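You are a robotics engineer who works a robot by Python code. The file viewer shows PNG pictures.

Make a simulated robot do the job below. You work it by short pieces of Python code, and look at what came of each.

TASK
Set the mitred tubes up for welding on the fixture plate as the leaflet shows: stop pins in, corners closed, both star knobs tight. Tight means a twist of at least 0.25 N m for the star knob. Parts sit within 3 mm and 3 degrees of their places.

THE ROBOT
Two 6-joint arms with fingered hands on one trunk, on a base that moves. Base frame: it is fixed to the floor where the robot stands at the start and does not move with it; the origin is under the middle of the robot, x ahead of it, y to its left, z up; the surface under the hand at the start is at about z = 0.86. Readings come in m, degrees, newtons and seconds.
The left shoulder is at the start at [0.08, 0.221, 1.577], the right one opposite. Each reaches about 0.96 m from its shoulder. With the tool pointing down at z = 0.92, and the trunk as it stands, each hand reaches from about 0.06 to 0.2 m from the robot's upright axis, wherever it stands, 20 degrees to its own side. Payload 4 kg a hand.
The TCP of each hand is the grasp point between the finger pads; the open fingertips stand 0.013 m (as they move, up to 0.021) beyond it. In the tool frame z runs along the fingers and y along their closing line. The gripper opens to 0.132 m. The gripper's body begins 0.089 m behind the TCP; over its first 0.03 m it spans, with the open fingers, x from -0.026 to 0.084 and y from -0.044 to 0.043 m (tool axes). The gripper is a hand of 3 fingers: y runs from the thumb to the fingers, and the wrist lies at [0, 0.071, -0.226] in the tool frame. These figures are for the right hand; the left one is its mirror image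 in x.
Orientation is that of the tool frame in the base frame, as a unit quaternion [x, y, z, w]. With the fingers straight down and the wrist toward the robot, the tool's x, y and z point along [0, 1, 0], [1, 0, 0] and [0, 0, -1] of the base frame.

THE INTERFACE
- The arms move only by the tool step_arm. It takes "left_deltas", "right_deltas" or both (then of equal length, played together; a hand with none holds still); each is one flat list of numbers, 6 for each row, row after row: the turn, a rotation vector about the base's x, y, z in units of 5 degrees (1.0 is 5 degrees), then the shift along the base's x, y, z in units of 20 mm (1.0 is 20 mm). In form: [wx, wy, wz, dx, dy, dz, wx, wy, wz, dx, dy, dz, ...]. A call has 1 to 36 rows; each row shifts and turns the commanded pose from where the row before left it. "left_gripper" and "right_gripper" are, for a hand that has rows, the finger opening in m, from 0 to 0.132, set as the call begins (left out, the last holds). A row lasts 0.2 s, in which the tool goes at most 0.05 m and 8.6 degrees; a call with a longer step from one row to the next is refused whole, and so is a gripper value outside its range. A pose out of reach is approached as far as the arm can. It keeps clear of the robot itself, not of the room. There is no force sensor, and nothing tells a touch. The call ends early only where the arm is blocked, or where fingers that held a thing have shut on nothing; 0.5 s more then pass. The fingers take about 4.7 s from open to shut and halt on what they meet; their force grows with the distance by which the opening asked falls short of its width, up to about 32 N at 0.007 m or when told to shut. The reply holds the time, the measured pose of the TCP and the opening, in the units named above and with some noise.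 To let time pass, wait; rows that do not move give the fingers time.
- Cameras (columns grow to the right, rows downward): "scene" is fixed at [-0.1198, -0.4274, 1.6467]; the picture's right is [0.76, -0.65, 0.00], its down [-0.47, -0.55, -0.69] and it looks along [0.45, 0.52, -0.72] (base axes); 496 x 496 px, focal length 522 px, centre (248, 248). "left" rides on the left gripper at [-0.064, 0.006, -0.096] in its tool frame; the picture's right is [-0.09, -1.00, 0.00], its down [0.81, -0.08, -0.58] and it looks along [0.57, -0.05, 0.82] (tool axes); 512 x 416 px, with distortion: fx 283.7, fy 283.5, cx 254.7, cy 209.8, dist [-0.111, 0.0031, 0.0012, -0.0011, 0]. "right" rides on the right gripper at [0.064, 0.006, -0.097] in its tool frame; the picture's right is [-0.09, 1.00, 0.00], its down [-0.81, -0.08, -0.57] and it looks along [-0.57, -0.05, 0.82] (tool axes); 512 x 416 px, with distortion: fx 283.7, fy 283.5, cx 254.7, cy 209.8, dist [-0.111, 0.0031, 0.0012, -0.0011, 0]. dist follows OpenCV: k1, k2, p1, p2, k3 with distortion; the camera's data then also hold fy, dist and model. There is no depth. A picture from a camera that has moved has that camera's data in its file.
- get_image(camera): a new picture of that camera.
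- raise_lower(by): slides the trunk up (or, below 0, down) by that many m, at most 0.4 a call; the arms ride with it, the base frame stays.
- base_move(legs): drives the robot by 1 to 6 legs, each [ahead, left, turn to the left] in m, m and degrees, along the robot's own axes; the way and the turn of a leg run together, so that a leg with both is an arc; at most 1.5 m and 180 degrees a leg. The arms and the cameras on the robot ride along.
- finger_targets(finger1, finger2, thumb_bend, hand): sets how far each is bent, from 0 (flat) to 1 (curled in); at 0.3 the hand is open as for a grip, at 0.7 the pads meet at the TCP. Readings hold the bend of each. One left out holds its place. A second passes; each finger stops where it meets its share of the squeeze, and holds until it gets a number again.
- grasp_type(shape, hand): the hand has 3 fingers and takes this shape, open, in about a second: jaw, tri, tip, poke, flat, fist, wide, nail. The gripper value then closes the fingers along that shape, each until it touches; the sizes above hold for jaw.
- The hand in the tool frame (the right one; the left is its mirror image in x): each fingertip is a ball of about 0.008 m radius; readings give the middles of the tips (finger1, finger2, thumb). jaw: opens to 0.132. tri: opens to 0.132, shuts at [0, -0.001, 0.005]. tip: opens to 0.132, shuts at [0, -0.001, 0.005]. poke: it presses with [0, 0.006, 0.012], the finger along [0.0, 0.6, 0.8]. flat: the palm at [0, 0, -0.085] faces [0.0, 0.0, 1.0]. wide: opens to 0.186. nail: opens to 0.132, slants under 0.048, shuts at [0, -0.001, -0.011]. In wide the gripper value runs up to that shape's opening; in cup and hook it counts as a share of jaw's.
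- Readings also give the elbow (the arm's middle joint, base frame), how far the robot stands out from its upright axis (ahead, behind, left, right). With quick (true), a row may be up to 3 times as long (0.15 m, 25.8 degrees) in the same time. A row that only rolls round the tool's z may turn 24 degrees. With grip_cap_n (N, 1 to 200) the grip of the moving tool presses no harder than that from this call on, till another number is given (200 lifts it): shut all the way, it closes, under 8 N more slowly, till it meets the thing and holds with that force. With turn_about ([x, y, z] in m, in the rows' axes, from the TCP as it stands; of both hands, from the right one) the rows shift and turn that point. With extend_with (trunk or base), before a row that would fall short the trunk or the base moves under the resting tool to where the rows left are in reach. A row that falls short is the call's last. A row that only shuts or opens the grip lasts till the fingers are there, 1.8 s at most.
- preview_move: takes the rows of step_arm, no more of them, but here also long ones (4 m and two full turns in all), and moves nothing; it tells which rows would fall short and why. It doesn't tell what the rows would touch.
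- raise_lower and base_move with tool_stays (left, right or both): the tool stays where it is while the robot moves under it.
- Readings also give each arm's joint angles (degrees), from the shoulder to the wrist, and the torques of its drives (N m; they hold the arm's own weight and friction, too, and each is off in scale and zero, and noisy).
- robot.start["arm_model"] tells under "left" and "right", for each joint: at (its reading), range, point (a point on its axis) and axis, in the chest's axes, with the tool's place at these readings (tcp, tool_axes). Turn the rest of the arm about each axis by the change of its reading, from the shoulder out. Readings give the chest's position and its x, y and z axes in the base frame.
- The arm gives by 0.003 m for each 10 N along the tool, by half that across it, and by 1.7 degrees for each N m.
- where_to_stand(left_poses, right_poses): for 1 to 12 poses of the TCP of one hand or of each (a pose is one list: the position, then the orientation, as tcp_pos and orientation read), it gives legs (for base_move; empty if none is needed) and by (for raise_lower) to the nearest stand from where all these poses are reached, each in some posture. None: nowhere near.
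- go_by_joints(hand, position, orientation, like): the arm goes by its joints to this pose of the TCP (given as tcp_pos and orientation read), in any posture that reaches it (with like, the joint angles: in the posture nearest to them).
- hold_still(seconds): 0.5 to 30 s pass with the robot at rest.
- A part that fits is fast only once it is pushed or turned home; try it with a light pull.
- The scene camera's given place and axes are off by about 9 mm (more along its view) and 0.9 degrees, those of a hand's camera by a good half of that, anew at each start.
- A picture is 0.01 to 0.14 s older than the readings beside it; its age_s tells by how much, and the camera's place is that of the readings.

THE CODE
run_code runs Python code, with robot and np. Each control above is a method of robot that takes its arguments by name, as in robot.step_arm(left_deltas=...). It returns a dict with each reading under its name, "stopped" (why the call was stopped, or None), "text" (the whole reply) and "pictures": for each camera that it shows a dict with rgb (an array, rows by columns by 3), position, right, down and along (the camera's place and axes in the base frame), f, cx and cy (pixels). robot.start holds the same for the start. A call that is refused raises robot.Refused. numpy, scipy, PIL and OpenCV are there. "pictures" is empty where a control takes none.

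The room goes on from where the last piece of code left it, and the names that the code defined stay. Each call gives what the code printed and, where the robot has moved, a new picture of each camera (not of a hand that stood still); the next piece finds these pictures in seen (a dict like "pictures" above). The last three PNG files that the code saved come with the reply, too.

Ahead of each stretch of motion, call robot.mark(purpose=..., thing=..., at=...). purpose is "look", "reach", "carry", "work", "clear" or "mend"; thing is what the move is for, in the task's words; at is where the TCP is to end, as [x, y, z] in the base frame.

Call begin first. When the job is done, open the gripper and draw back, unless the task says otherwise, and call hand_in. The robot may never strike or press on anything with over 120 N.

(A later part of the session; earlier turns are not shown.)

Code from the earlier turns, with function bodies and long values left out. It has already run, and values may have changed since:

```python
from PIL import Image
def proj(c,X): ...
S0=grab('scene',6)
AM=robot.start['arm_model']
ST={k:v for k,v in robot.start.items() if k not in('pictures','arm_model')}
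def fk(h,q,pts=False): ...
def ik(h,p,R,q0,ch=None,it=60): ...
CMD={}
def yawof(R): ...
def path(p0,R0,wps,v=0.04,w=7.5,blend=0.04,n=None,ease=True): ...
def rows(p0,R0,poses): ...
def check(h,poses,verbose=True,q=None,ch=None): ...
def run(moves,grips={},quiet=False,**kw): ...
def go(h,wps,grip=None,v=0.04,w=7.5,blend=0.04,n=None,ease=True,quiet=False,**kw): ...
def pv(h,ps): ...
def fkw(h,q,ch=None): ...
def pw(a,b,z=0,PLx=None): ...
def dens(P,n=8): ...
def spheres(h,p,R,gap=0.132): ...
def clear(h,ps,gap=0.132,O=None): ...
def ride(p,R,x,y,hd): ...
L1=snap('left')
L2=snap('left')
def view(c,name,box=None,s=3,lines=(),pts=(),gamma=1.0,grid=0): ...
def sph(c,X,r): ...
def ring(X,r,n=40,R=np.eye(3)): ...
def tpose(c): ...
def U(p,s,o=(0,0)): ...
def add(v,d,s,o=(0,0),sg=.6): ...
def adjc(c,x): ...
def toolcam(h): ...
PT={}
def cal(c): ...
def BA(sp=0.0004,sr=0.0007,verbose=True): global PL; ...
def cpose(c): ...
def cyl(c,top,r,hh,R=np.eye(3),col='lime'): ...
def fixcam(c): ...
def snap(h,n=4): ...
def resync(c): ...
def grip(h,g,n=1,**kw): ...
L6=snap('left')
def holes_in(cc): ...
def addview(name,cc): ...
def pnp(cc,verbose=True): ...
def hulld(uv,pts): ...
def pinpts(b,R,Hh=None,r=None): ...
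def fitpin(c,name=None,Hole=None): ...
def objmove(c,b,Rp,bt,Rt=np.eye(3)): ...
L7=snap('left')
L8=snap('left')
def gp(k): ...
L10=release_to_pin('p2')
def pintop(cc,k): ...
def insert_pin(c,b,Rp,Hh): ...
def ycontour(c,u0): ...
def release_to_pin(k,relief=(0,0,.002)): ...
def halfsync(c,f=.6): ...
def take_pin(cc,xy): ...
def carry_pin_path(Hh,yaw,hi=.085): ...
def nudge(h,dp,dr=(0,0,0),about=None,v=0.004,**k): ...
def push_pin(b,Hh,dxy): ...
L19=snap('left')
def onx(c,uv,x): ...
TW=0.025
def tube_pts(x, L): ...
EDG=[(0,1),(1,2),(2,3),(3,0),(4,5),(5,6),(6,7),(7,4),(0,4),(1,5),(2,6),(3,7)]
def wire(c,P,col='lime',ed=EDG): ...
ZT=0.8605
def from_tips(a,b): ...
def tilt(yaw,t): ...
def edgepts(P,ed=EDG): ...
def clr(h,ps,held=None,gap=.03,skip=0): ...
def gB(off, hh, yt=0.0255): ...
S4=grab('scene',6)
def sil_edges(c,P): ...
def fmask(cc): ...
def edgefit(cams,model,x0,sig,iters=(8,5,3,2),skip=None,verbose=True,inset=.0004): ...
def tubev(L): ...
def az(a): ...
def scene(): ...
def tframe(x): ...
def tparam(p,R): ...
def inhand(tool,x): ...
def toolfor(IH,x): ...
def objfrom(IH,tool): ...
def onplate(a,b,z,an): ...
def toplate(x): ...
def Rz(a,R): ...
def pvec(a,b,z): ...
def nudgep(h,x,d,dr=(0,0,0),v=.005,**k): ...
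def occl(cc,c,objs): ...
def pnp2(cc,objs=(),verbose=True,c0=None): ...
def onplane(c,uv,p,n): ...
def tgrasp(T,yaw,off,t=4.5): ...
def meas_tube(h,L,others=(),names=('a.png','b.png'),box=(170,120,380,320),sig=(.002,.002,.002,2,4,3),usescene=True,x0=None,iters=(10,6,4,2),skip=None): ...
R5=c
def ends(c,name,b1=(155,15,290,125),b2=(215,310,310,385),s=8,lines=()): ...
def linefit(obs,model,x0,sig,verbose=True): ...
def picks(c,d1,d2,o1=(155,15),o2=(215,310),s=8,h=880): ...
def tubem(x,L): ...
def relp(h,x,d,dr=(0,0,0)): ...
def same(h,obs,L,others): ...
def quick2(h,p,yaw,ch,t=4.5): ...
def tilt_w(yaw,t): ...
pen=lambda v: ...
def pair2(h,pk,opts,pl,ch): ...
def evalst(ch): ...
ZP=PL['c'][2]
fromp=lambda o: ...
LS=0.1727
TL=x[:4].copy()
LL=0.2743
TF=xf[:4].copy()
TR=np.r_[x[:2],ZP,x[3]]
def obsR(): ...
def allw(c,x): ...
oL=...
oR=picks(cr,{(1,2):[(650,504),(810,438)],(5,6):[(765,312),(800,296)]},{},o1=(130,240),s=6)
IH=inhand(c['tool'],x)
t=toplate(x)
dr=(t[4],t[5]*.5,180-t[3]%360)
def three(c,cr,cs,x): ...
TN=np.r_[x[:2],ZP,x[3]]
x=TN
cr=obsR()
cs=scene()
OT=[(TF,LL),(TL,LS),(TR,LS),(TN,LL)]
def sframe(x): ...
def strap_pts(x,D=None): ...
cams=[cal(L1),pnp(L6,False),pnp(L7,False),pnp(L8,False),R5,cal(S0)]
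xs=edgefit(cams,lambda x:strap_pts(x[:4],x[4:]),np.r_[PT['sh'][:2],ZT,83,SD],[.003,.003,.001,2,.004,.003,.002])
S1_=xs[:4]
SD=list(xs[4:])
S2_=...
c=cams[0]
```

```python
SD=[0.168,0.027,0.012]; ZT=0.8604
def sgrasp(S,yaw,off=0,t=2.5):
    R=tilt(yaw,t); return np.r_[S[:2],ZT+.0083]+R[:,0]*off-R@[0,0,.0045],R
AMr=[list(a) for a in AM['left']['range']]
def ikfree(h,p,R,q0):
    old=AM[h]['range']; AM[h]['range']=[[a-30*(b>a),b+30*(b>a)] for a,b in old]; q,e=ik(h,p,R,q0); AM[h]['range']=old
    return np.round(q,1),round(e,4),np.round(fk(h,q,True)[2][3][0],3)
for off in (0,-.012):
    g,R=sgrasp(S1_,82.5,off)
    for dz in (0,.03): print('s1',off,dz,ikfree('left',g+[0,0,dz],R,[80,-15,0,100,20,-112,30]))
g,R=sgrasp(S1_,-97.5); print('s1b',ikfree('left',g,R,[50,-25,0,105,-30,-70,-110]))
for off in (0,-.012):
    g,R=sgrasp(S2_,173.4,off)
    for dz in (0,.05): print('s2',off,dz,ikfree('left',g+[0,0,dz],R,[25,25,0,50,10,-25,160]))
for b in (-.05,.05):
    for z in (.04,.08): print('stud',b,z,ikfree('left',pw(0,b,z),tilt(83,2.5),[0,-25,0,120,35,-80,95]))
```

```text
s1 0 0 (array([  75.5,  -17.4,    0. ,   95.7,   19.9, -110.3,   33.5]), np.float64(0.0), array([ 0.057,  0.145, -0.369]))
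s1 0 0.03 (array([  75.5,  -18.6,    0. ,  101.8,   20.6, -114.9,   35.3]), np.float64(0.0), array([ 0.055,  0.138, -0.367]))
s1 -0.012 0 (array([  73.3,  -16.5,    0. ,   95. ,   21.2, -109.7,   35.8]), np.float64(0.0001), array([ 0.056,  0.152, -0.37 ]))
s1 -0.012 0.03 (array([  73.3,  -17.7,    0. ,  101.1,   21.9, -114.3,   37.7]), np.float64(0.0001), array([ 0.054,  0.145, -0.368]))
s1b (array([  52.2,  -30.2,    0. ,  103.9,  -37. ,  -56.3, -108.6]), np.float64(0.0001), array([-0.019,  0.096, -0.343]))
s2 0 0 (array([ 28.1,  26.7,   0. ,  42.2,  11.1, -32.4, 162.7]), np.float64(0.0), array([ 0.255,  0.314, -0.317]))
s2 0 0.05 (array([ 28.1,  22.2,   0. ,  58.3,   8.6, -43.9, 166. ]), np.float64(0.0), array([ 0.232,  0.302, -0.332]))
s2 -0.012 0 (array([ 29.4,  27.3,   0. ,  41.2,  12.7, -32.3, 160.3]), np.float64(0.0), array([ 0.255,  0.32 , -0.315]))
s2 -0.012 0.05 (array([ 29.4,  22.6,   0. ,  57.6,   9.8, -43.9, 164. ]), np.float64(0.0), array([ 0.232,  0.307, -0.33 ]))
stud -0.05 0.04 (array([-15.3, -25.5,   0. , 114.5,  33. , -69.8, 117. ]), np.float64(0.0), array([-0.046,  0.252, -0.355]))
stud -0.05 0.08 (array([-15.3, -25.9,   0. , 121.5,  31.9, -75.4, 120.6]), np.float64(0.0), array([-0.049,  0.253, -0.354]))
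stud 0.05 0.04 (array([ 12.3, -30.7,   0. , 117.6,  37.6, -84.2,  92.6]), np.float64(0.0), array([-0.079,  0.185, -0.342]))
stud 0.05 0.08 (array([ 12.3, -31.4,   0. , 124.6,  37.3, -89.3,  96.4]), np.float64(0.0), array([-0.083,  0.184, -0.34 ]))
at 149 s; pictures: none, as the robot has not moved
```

```python
from scipy.interpolate import PchipInterpolator
def jvia(h,start,vias,end,qs,qe,n=25):
    q0,e0=ik(h,*start,qs); q1,e1=ik(h,*end,qe); assert max(e0,e1)<1e-3,(e0,e1)
    Q=np.array([q0]+list(vias)+[q1],float); s=np.r_[0,np.cumsum(np.linalg.norm(np.diff(Q,axis=0),axis=1))]; f=PchipInterpolator(s,Q)
    return [fkw(h,f(t)) for t in np.linspace(0,s[-1],n)[1:-1]]+[end]
g1,RS1=sgrasp(S1_,82.5); hov=(g1+[0,0,.022],tilt(82.5,3.5)); pL=CMD['left'][0]
ps=path(*CMD['left'],[(pL+[-.001,0,.04],None)],v=.02,ease=False); top=(np.r_[pL[:2],.99]-[.002,0,0],CMD['left'][1])
W=jvia('left',top,[[-30,-32,0,129,-33,-90,-82],[0,-23,0,120,-28,-102,-55],[40,-17,0,110,-5,-111,-5]],hov,ST['left_joint angles'],[75,-18,0,101,21,-113,35])
ps+=path(*ps[-1],[top]+W,w=8.2)
for p,R in ps[::2]: print(toplate(p),R[:,2],round(yawof(R)))
pv('left',ps); clr('left',ps,gap=.042)
```

```text
[-71.87   1.17  31.52] [-0.0735  0.0112 -0.9972] 173
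[-72.54   1.09  58.18] [-0.0735  0.0112 -0.9972] 173
[-65.88  -2.29  83.02] [-0.0777 -0.0283 -0.9966] 180
[-45.33  -7.45  90.9 ] [-0.0651 -0.1181 -0.9909] -165
[-19.9   -7.46  98.5 ] [-0.0192 -0.196  -0.9804] -150
[  9.32  -0.49 104.9 ] [ 0.0519 -0.2509 -0.9666] -135
[ 37.69  16.41 103.07] [ 0.1231 -0.2674 -0.9557] -119
[61.82 41.89 93.89] [ 0.1821 -0.2515 -0.9506] -103
[80.81 72.69 83.6 ] [ 0.2387 -0.2189 -0.9461] -87
[ 95.   105.03  76.57] [ 0.3    -0.1753 -0.9377] -71
[104.89 136.13  71.14] [ 0.3528 -0.1243 -0.9274] -55
[109.79 166.5   65.84] [ 0.3892 -0.0646 -0.9189] -39
[108.34 196.52  59.61] [ 0.4026  0.0017 -0.9154] -22
[ 98.86 225.61  51.35] [ 0.3897  0.0694 -0.9183] -5
[ 80.1  252.21  40.21] [ 0.3468  0.1309 -0.9288] 12
[ 54.71 273.29  27.52] [ 0.2805  0.1732 -0.9441] 28
[ 26.3  286.54  14.78] [ 0.1999  0.1848 -0.9622] 44
[ -3.36 290.85   2.24] [ 0.1158  0.1619 -0.98  ] 60
[-32.03 285.51  -9.69] [ 0.0395  0.1023 -0.994 ] 75
[-45.54 279.75 -15.37] [ 0.008   0.0605 -0.9981] 83
left n 39 maxerr 0.0001 min [ -49.  -38.    0.  101.  -35. -113. -108.] max [ 75. -17.   0. 129.  20. -71.  35.] end [  75.  -19.    0.  101.   20. -113.   35.]
max step (np.float64(8.028668221689609), np.float64(0.018868505495046543))
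every row is in reach
left fingertips at the last pose, as now bent (base frame): [[0.461, 0.477, 0.907], [0.439, 0.487, 0.907], [0.427, 0.428, 0.899]]
{'leaf': 'hand 112@21', 'stud': 'hand 31@9', 'pin': 'hand 21@19', 'plate': 'hand 6@0', 'torch': 'hand 335@10'}
at 149 s; pictures: scene
```

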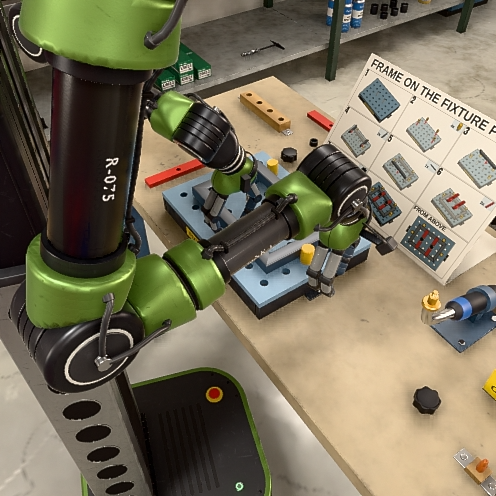

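```python
run({'left':ps[:3]},quiet=True); L36=snap('left')
robot.mark(purpose='reach',thing='clamp strap',at=list(g1))
run({'left':ps[3:]})
L37=snap('left'); c=cal(L37); cs=scene(); x=edgefit([c],strap_pts,S1_,[.003,.003,.002,2]); print(S1_)
view(c,'a.png',None,2.5,wire(c,strap_pts(S1_),ed=EDG[:4])+[proj(c,ring(np.r_[S1_[:2],S1_[2]+SD[2]],.0056))]+[sph(c,c['tool'][0]+c['tool'][1]@t,.008) for t in np.array(ST['left_fingertips'])])
```

```text
left t 158.5 p [0.4086 0.4483 0.8938] yaw 82.4 z [ 0.0141  0.0612 -0.998 ] dp(mm) [-2.1 -0.3 -1.4] dR [ 0.  -0.3 -0.1] gap 0.0412 bend [0.57, 0.57, 0.57] 
   q [76.3, -19.4, 0.0, 101.0, 19.6, -112.5, 33.5] tq [0.71, 1.85, -0.1, 5.12, 0.1, -0.36, -0.16] stopped None
fit [ 0.4111  0.4475  0.8607 82.478 ] n [110] med px 0.18
[ 0.4107  0.4488  0.8604 82.5041]
at 158 s; pictures: scene, left, a.png
```

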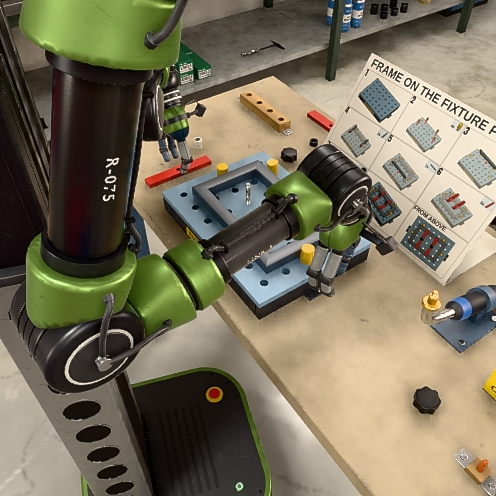

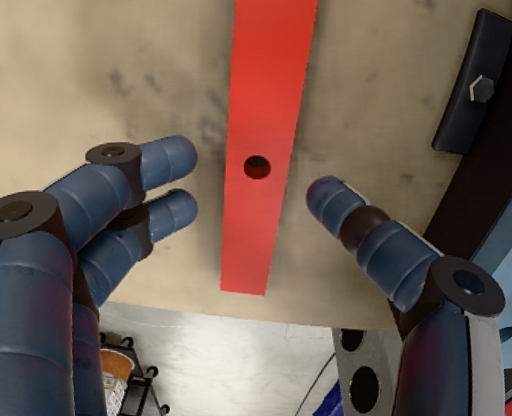

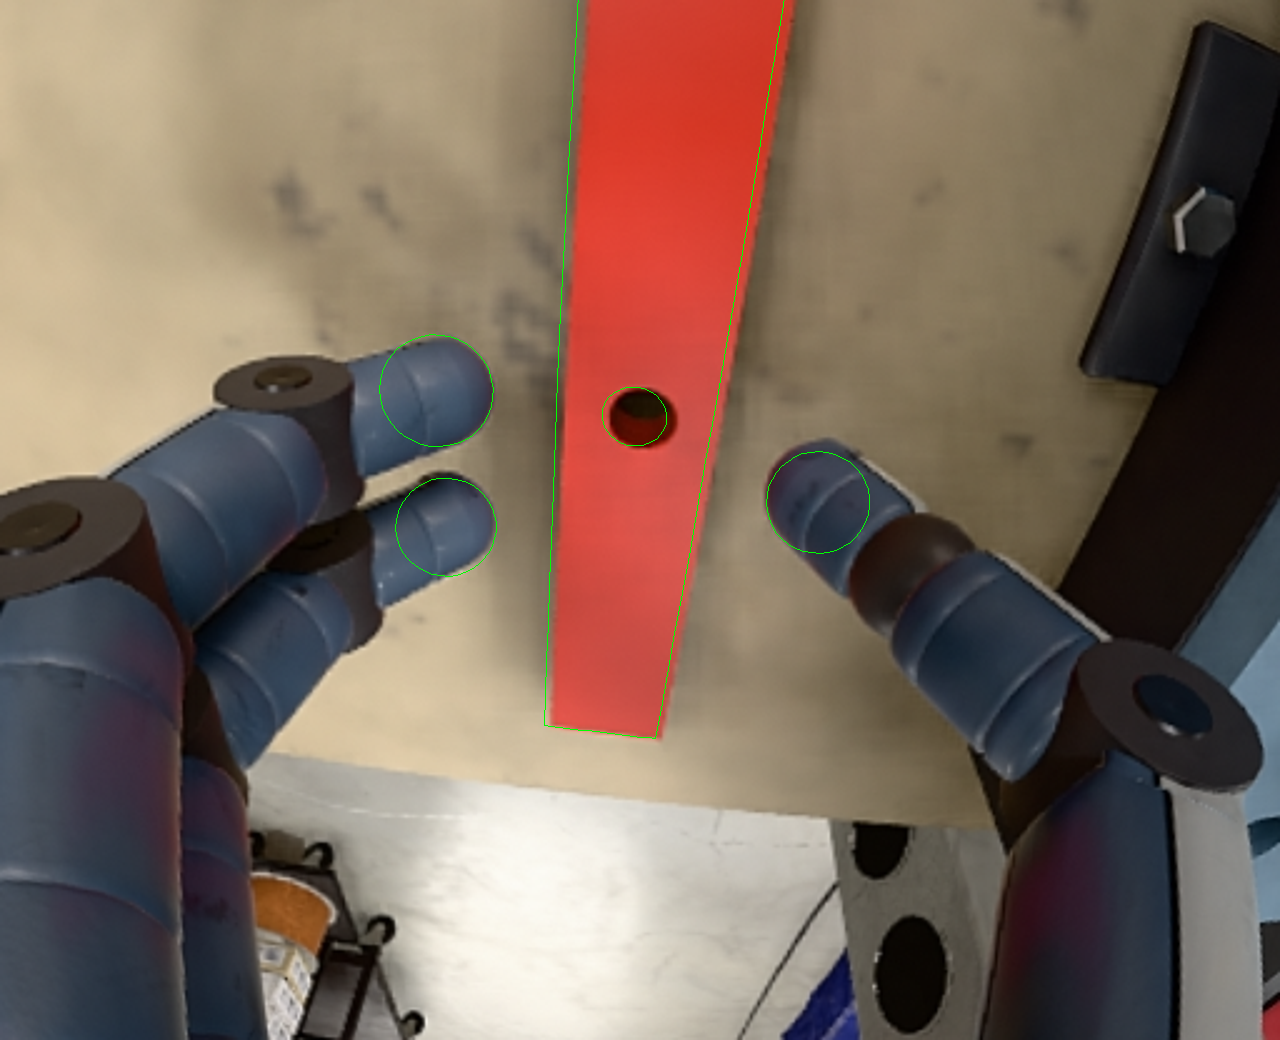

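```python
S1_=np.r_[x[:2],ZT,x[3]]; halfsync(L37,.7); g1,RS1=sgrasp(S1_,82.5)
go('left',[(g1,RS1)],v=.007)
L38=snap('left'); c=cal(L38); x=edgefit([c],strap_pts,S1_,[.003,.003,.003,2]); print('strap bottom below tcp',c['tool'][0][2]-x[2])
assert c['tool'][0][2]-x[2]<.0143
grip('left',0.0)
L39=snap('left'); c=cal(L39); x=edgefit([c],strap_pts,np.r_[S1_,0,0],[.003,.003,.003,2,2,3])
view(c,'a.png',None,2.5,wire(c,strap_pts(x),ed=EDG[:4]))
```

```text
left t 159.7 p [0.4096 0.4487 0.8753] yaw 82.4 z [ 0.0088  0.0415 -0.9991] dp(mm) [-1.5  1.4  2.1] dR [-0.1 -0.2 -0.1] gap 0.0417 bend [0.57, 0.57, 0.57] 
   q [76.3, -17.8, 0.0, 96.5, 19.7, -110.8, 32.7] tq [0.87, 1.66, -0.25, 3.96, 0.08, -0.14, -0.19] stopped None
fit [ 0.4106  0.448   0.8605 82.5112] n [109] med px 0.17
strap bottom below tcp 0.01487851655621597
Traceback (most recent call last):
  File "code86", line 5, in <module>
    assert c['tool'][0][2]-x[2]<.0143
           ^^^^^^^^^^^^^^^^^^^^^^^^^^
AssertionError
at 160 s; pictures: scene, left
```

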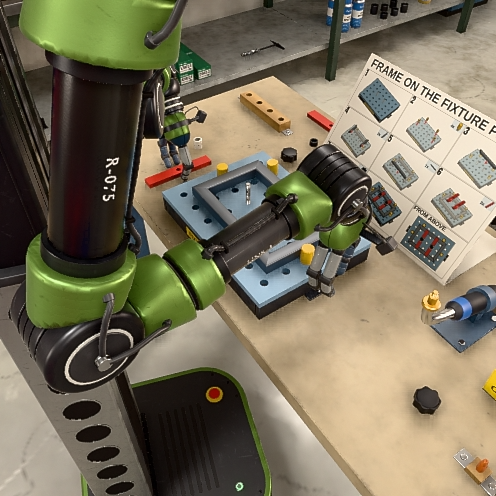

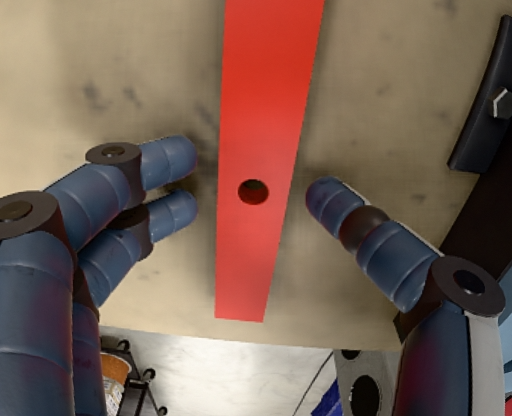

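```python
grip('left',0.0)
L39=snap('left'); c=cal(L39); x=edgefit([c],strap_pts,np.r_[S1_,0,0],[.003,.003,.003,2,2,3])
assert .021<ST['left_finger_gap']<.03 and abs(x[5])<7
robot.mark(purpose='carry',thing='clamp strap',at=list(pw(0,-.05,.039)))
go('left',[(g1+[0.002,0,.03],tilt(84,4.5))],v=.01); print(ST['left_fingertips'])
L40=snap('left'); c=cal(L40); cs=scene(); x=edgefit([c,cs],strap_pts,x+[.002,0,.028,1.5,0,-2],[.003,.003,.003,2,2,3])
view(c,'a.png',None,2.5,wire(c,strap_pts(x),ed=EDG[:4])); view(cs,'b.png',(130,110,230,200),10,wire(cs,strap_pts(x)))
```

```text
left t 161.1 p [0.4116 0.4476 0.8743] yaw 82.4 z [ 0.0068  0.0416 -0.9991] dp(mm) [0.5 0.3 1.1] dR [-0.1 -0.1 -0.1] gap 0.0247 bend [0.64, 0.64, 0.63] 
   q [76.3, -17.8, 0.0, 96.3, 19.7, -110.6, 32.6] tq [0.45, 2.53, -0.15, 5.4, -0.05, -0.12, -0.13] stopped None
   tips [[-0.0117, 0.0186, 0.0055], [0.0126, 0.0194, 0.0042], [0.0, -0.0189, 0.0032]]
fit [ 0.4119  0.4478  0.861  82.4809 -0.1933 -0.1242] n [89] med px 0.19
left t 162.5 p [0.4148 0.4474 0.9061] yaw 83.8 z [ 0.0122  0.0774 -0.9969] dp(mm) [1.7 0.1 2.9] dR [-0.  -0.2 -0.2] gap 0.0243 bend [0.64, 0.64, 0.63] 
   q [74.9, -20.1, 0.0, 103.6, 20.6, -112.6, 36.7] tq [0.62, 1.59, 0.0, 6.78, 0.29, -0.59, -0.11] stopped None
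[[-0.0117, 0.0186, 0.0055], [0.0126, 0.0194, 0.0042], [0.0, -0.0189, 0.0032]]
fit [ 0.4139  0.448   0.8916 83.9254  0.1486 -0.4221] n [90, 128] med px 0.25
at 163 s; pictures: scene, left, a.png, b.png
```

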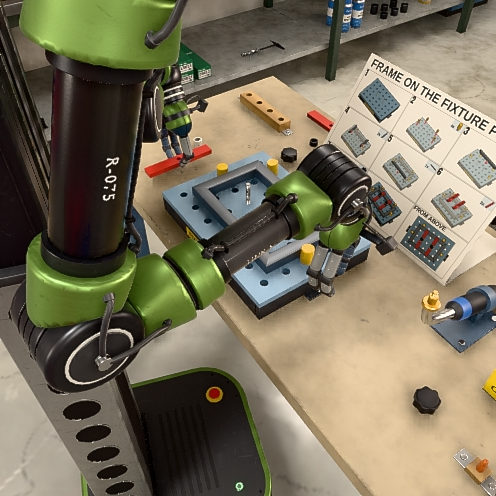

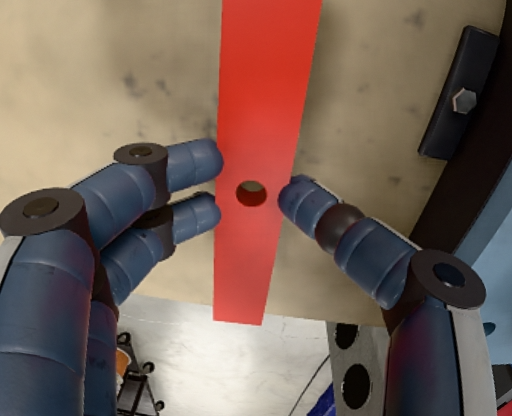

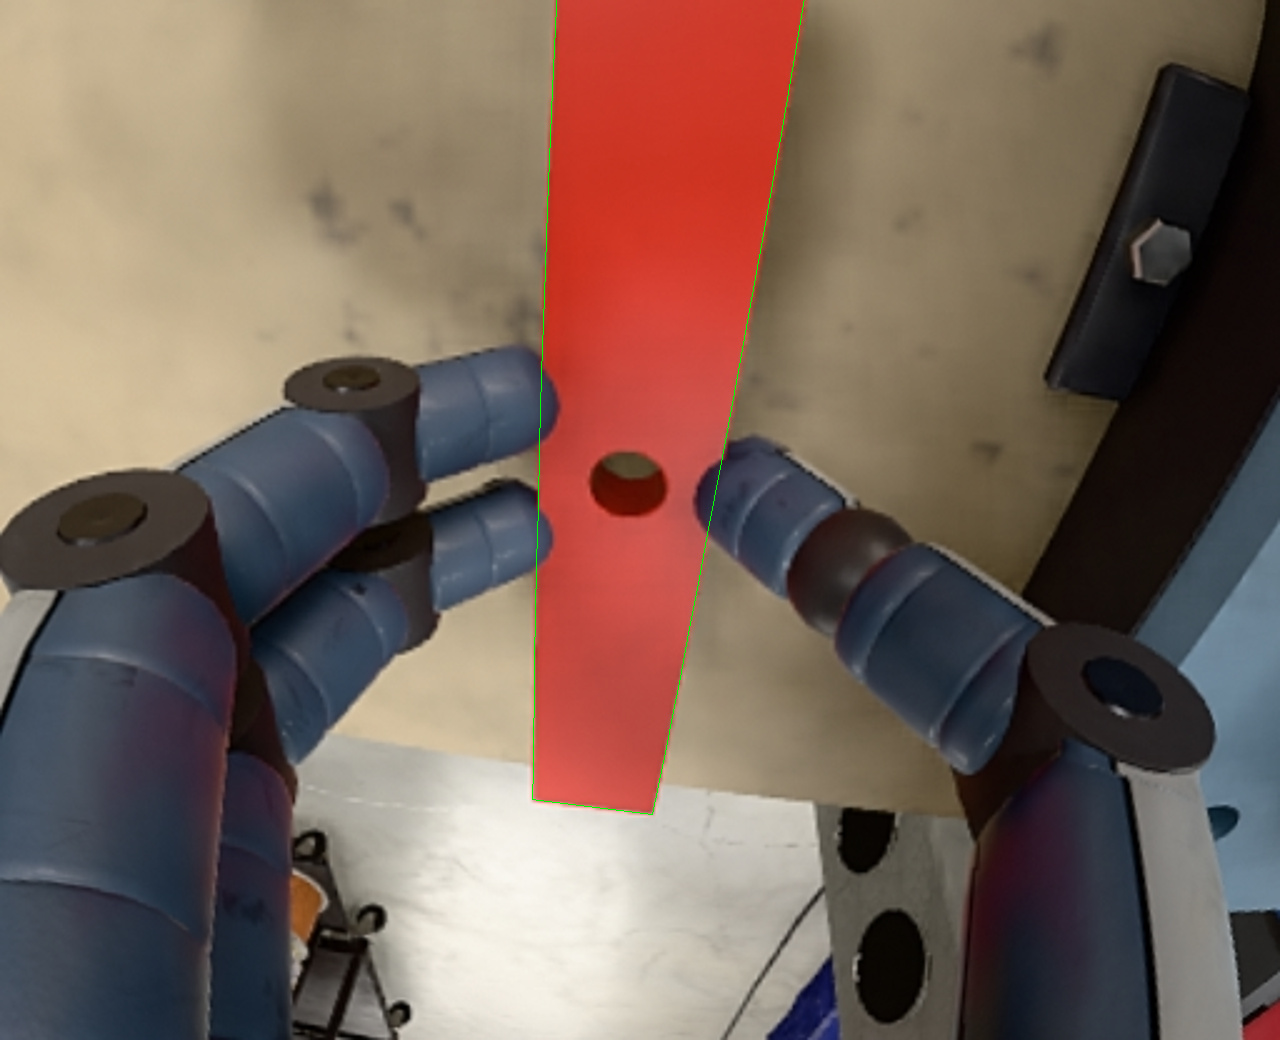

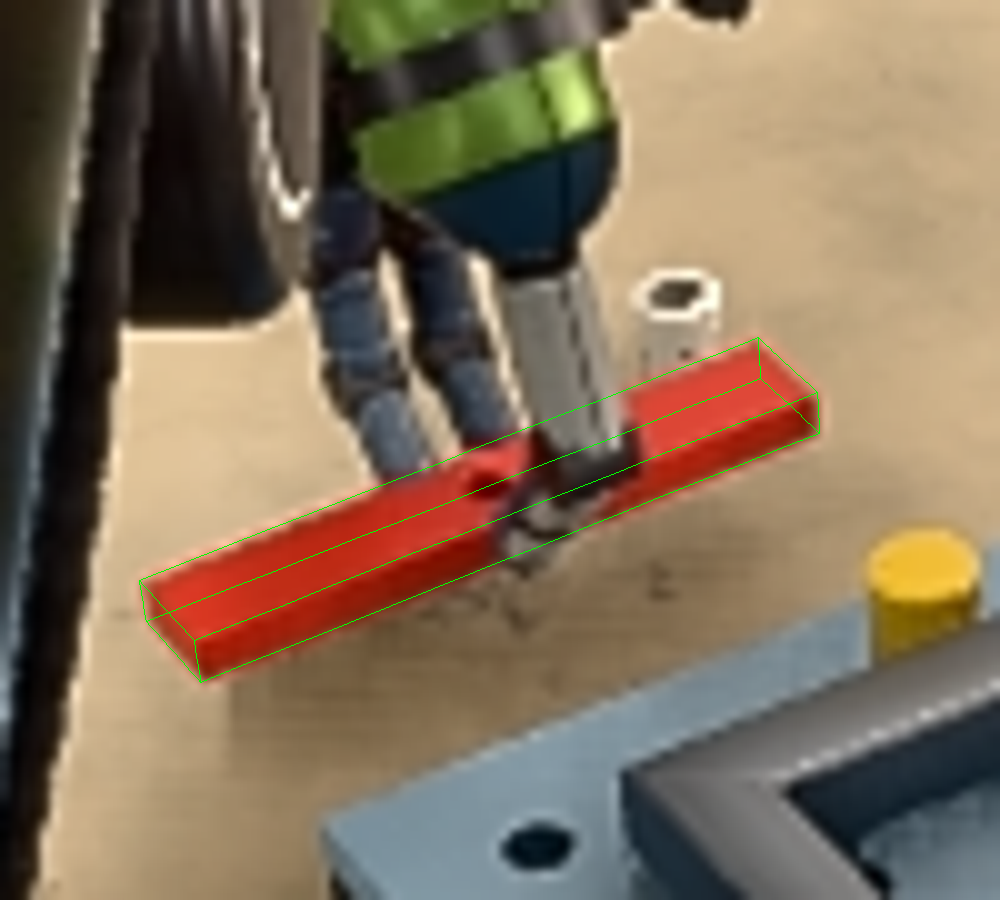

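```python
def s_inhand(tool,x): p,R=sframe(x); return tool[1].T@(p-tool[0]),tool[1].T@R
def s_toolfor(IH,x): p,R=sframe(x); Rt=R@IH[1].T; return p-Rt@IH[0],Rt
def s_from(IH,tool):
    x=tparam(tool[0]+tool[1]@IH[0],tool[1]@IH[1]); x[2]+=TW/2-SD[2]/2; return x
x[5]=-1.2; IH=s_inhand(c['tool'],x); held=(edgepts(strap_pts(x))-c['tool'][0])@c['tool'][1]
pf,RF=s_toolfor(IH,onplate(0,-.05,.060,90))
ps=path(*CMD['left'],[([.47,.43,.945],tilt(88,6)),([.525,.33,.99],tilt(86,4)),([.50,.17,1.0],RF),(pf+[0,0,.014],RF),(pf,RF)],v=.028,blend=.05); Q,E=check('left',ps); clr('left',ps,held); assert E.max()<1e-3
t=robot.preview_move(left_deltas=rows(*CMD['left'],ps))['text']; assert t.startswith('every'),t
run({'left':ps}); print(ST['left_fingertips'])
STR=[]
def meas_strap(b,sig=(.002,.002,.002,2,2,3),x0=None):
    cc=snap('left'); xi=s_from(IH,cc['tool']); ob=[tube_pts(o,l) for o,l in OT]+[strap_pts(s) for s in STR+[xi]]
    c=pnp2(cc,ob); cr=pnp2(snap('right'),ob); cs=scene()
    x=edgefit([c,cr],strap_pts,s_from(IH,c['tool']) if x0 is None else x0,sig,iters=(6,4,2)); print('strap',toplate(x),'by grip',toplate(s_from(IH,c['tool'])))
    p,R=sframe(x); l=lambda c:wire(c,strap_pts(x),ed=set(sil_edges(c,strap_pts(x))+EDG[:4]))+[proj(c,ring(p+R[:,2]*s*.006,.0056,R=R)) for s in(1,-1)]+[(proj(c,ring(pw(0,b,.0523),.004)),'cyan')]
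    print('hole bottom',toplate(p-R[:,2]*.006))
    view(c,'a.png',(195,140,315,240),9,l(c)); u=proj(cr,p); view(cr,'b.png',(u[0]-90,300,u[0]+110,416),7,l(cr)); return c,cr,x
c,cr,x=meas_strap(-.05)
```

```text
left n 19 maxerr 0.0001 min [ -16.  -26.    0.  104.   22. -112.   41.] max [ 72. -17.   0. 122.  37. -74. 121.] end [-16. -26.   0. 120.  31. -74. 121.]
{'leaf': 'hand 150@9 part 100@9', 'stud': 'hand 2@18 part 9@18', 'pin': 'hand 25@10 part 24@6', 'plate': 'hand 39@4 part 46@4', 'torch': 'hand 274@18 part 322@18'}
left t 166.8 p [0.4169 0.1172 0.9877] yaw 83.0 z [ 0.0116  0.0594 -0.9982] dp(mm) [0.8 1.7 2.7] dR [0.1 0.1 0.2] gap 0.0244 bend [0.64, 0.64, 0.63] 
   q [-16.7, -26.2, 0.0, 121.4, 30.3, -74.5, 121.6] tq [0.85, 1.36, -0.05, 7.52, 0.57, 0.45, -0.19] stopped None
[[-0.0117, 0.0186, 0.0055], [0.0126, 0.0194, 0.0042], [0.0, -0.0189, 0.0032]]
pnp2 pts 188 [ 0.  -0.  -0.6  1.2 -1.3  0.2] med px 0.16
pnp2 pts 233 [ 0.8  0.4  0.4  0.2 -0.1  1.6] med px 0.20
fit [ 0.4175  0.1173  0.9735 83.0696  0.4237  0.9155] n [88, 77] med px 0.19
strap [  1.8  -48.23  62.95  90.11   0.42   0.92] by grip [  0.58 -48.18  62.04  90.2    0.05  -0.21]
hole bottom [  1.76 -48.33  62.95]
at 167 s; pictures: scene, left, a.png, b.png
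```

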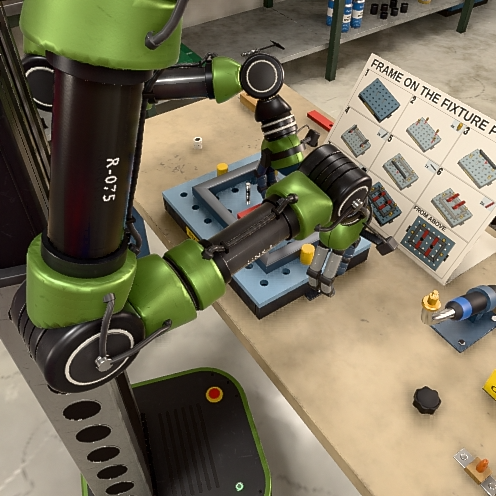

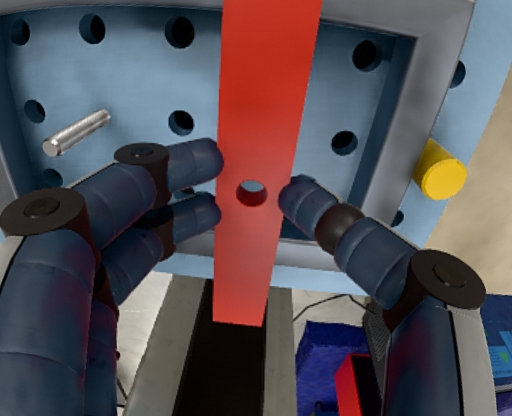

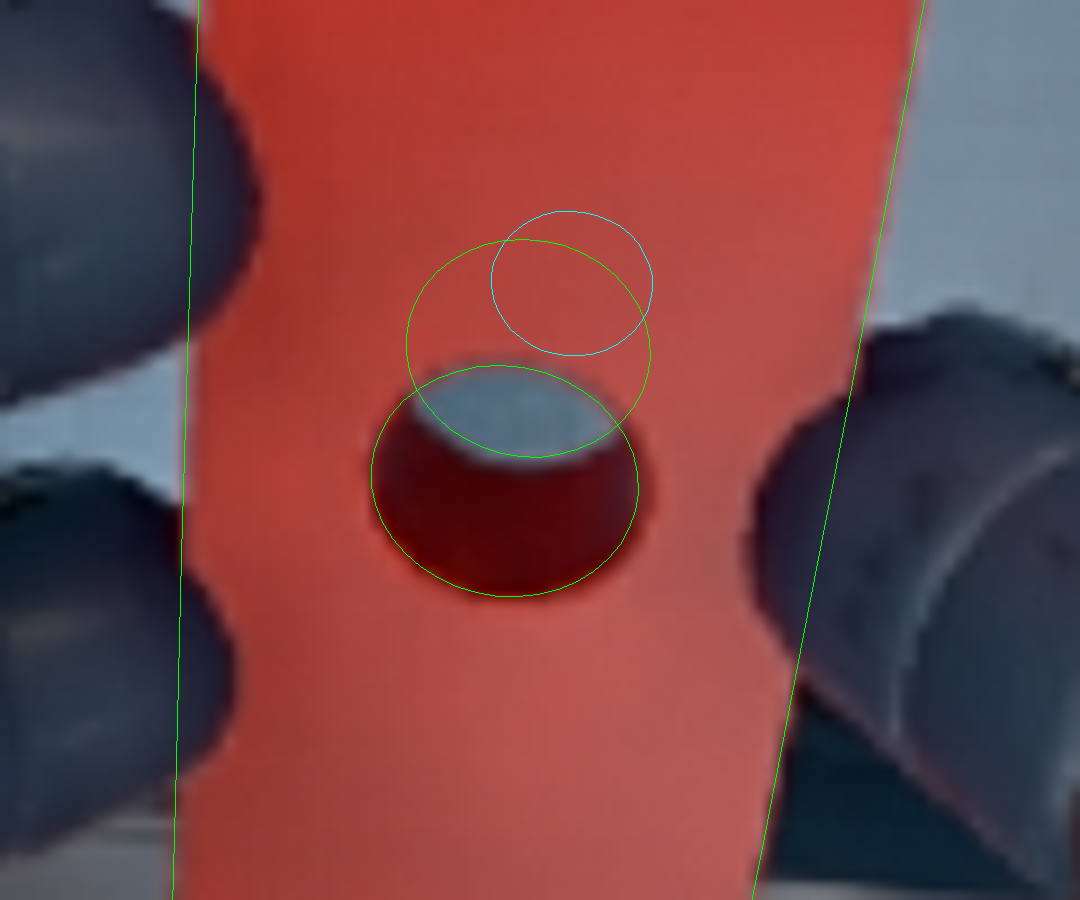

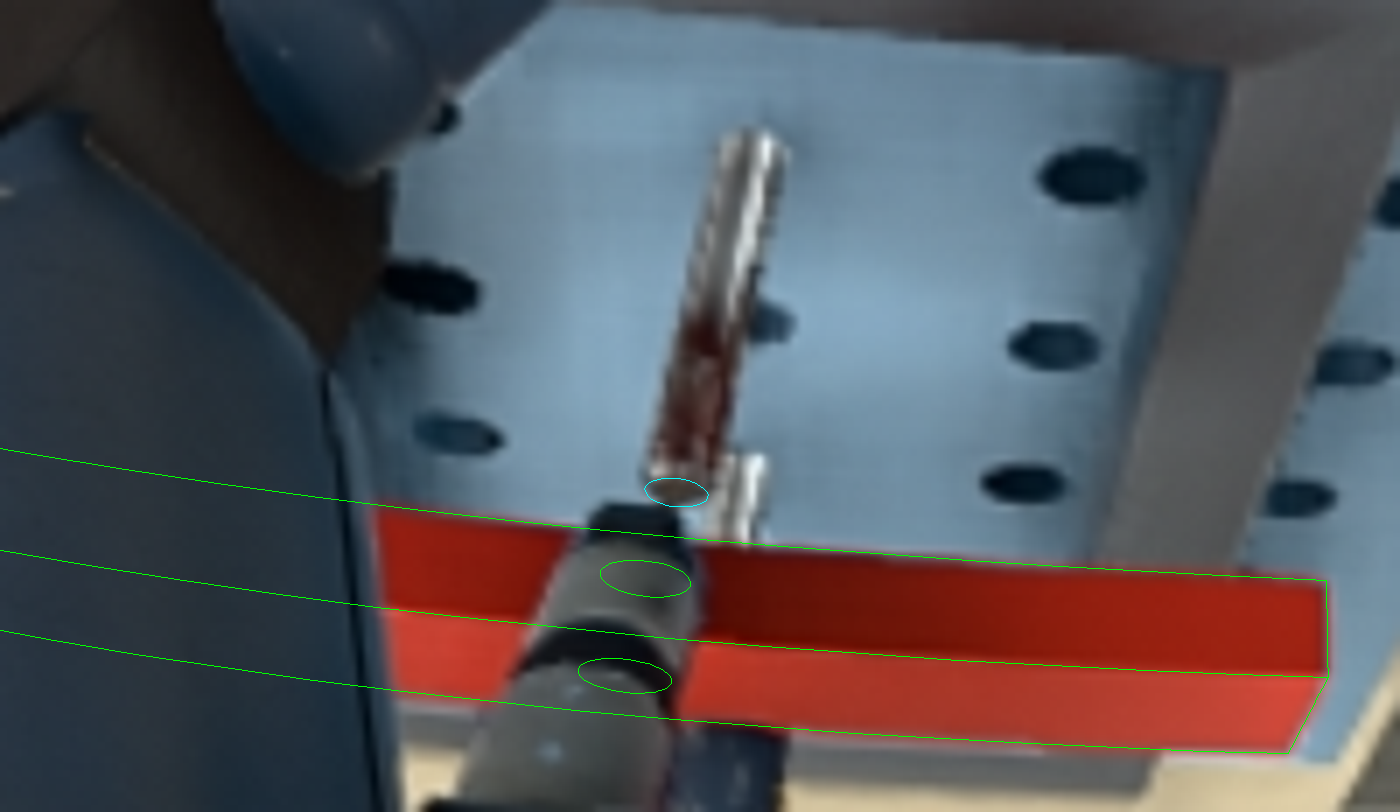

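```python
import inspect
c,cr,x=meas_strap(-.05)
sc=scene()
view(sc,'s.png',s=2)
```

```text
pnp2 pts 188 [ 0.  -0.  -0.6  1.2 -1.2  0.2] med px 0.16
pnp2 pts 233 [ 0.8  0.4  0.4  0.2 -0.1  1.5] med px 0.20
fit [ 0.4175  0.1173  0.9735 83.0746  0.4325  0.9054] n [88, 76] med px 0.20
strap [  1.82 -48.24  62.95  90.12   0.43   0.91] by grip [  0.58 -48.18  62.03  90.19   0.05  -0.21]
hole bottom [  1.77 -48.33  62.95]
at 167 s; pictures: a.png, b.png, s.png
```

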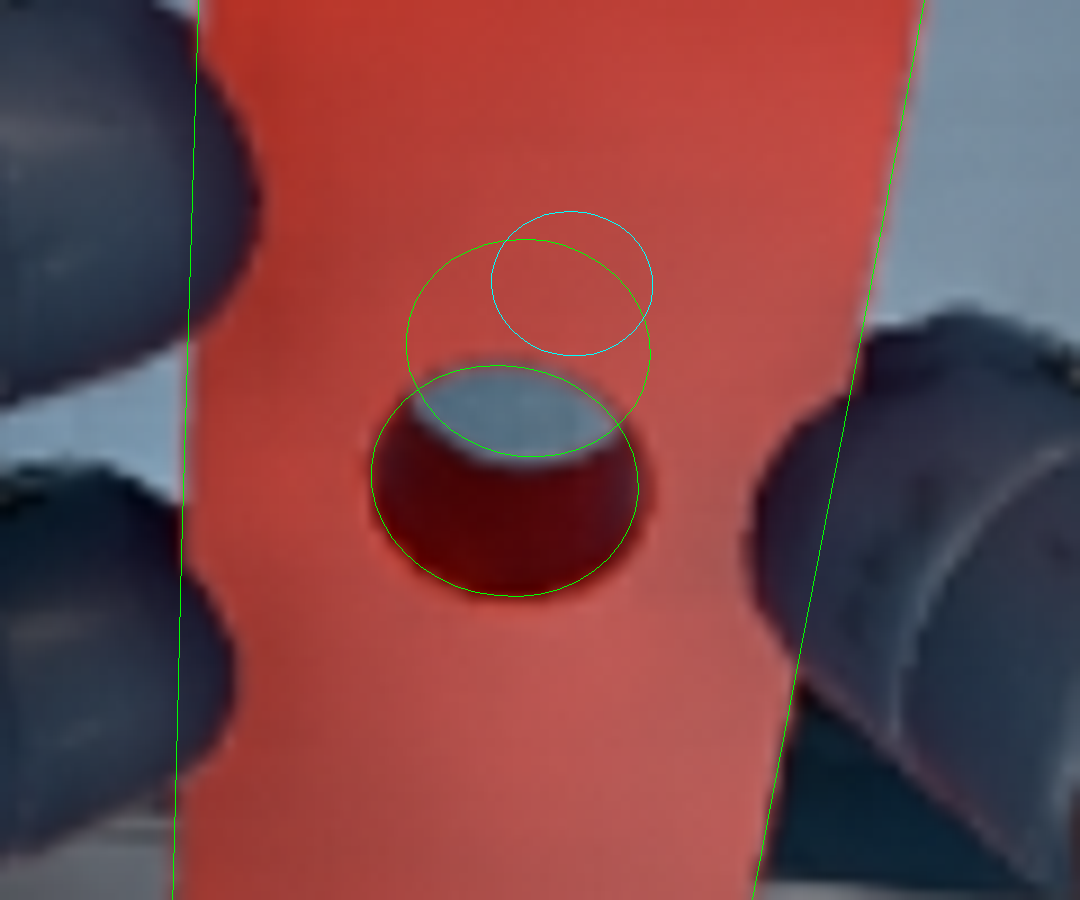

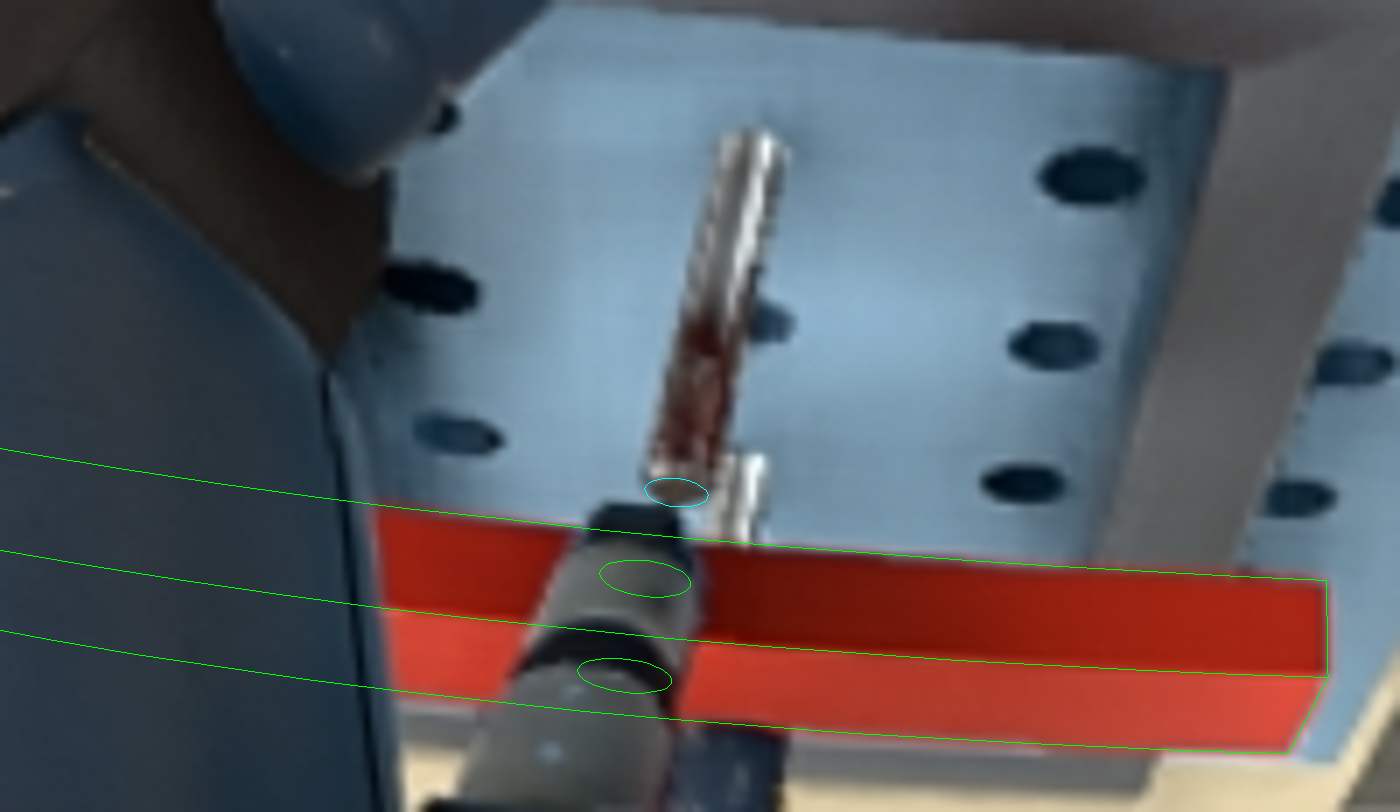

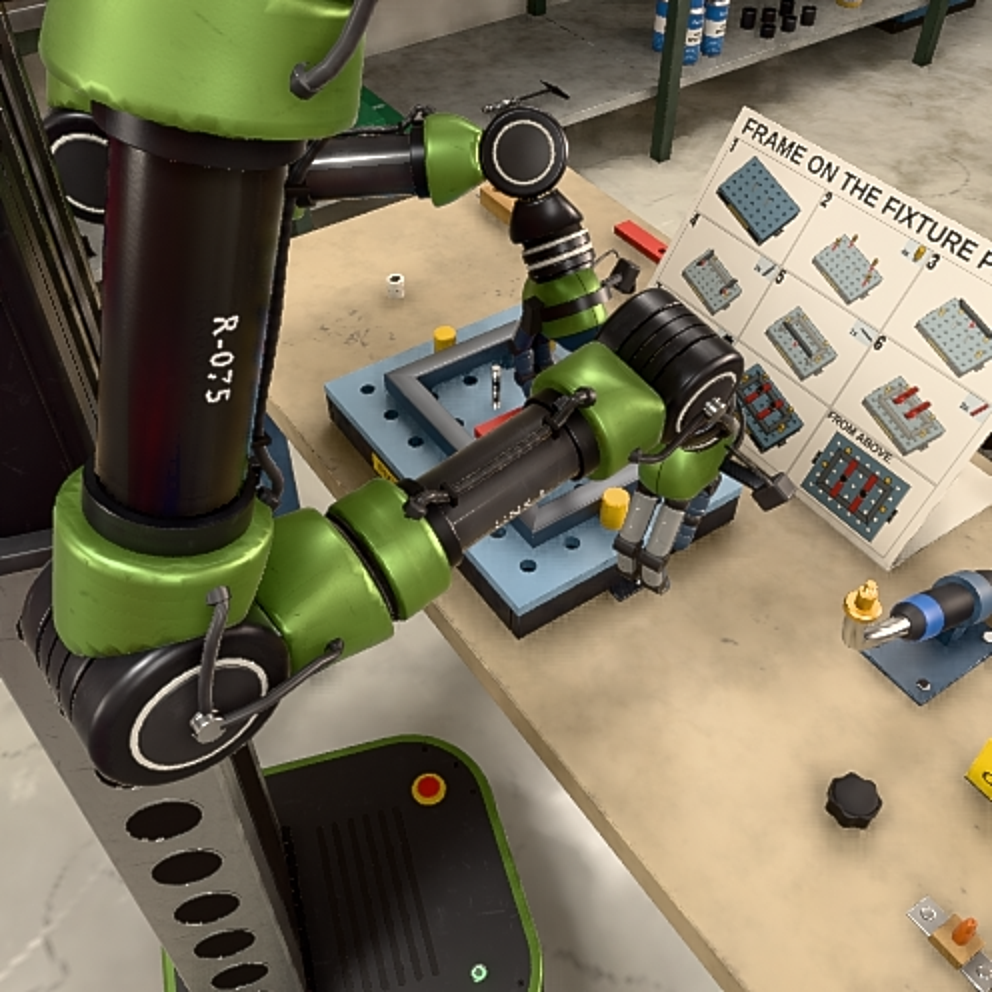

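```python
IH=s_inhand(c['tool'],x)
robot.mark(purpose='carry',thing='clamp strap',at=list(s_toolfor(IH,onplate(0,-.05,.025,90))[0]))
go('left',[relp('left',x,(-1.8,-1.4,-8.5),(0,0,0))],v=.005)
c,cr,x=meas_strap(-.05)
```

```text
left t 167.5 p [0.4167 0.1152 0.9785] yaw 83.0 z [ 0.0116  0.0594 -0.9982] dp(mm) [2.6 0.9 2. ] dR [0.1 0.1 0.2] gap 0.0244 bend [0.64, 0.64, 0.63] 
   q [-17.3, -26.0, 0.0, 119.9, 30.4, -72.9, 121.4] tq [0.12, 1.34, -0.3, 7.44, 0.47, 0.44, -0.2] stopped None
pnp2 pts 169 [-0.6 -0.5  0.1  0.4 -1.   0.4] med px 0.18
pnp2 pts 201 [ 0.8  0.4  0.5 -0.2  0.2  1.5] med px 0.20
fit [ 0.4166  0.1147  0.9651 83.089   0.4156  0.4996] n [89, 75] med px 0.22
strap [  1.27 -50.92  54.5   90.13   0.42   0.5 ] by grip [  1.33 -50.95  54.47  90.15   0.43   0.95]
hole bottom [  1.22 -50.98  54.5 ]
at 168 s; pictures: scene, left, a.png, b.png
```

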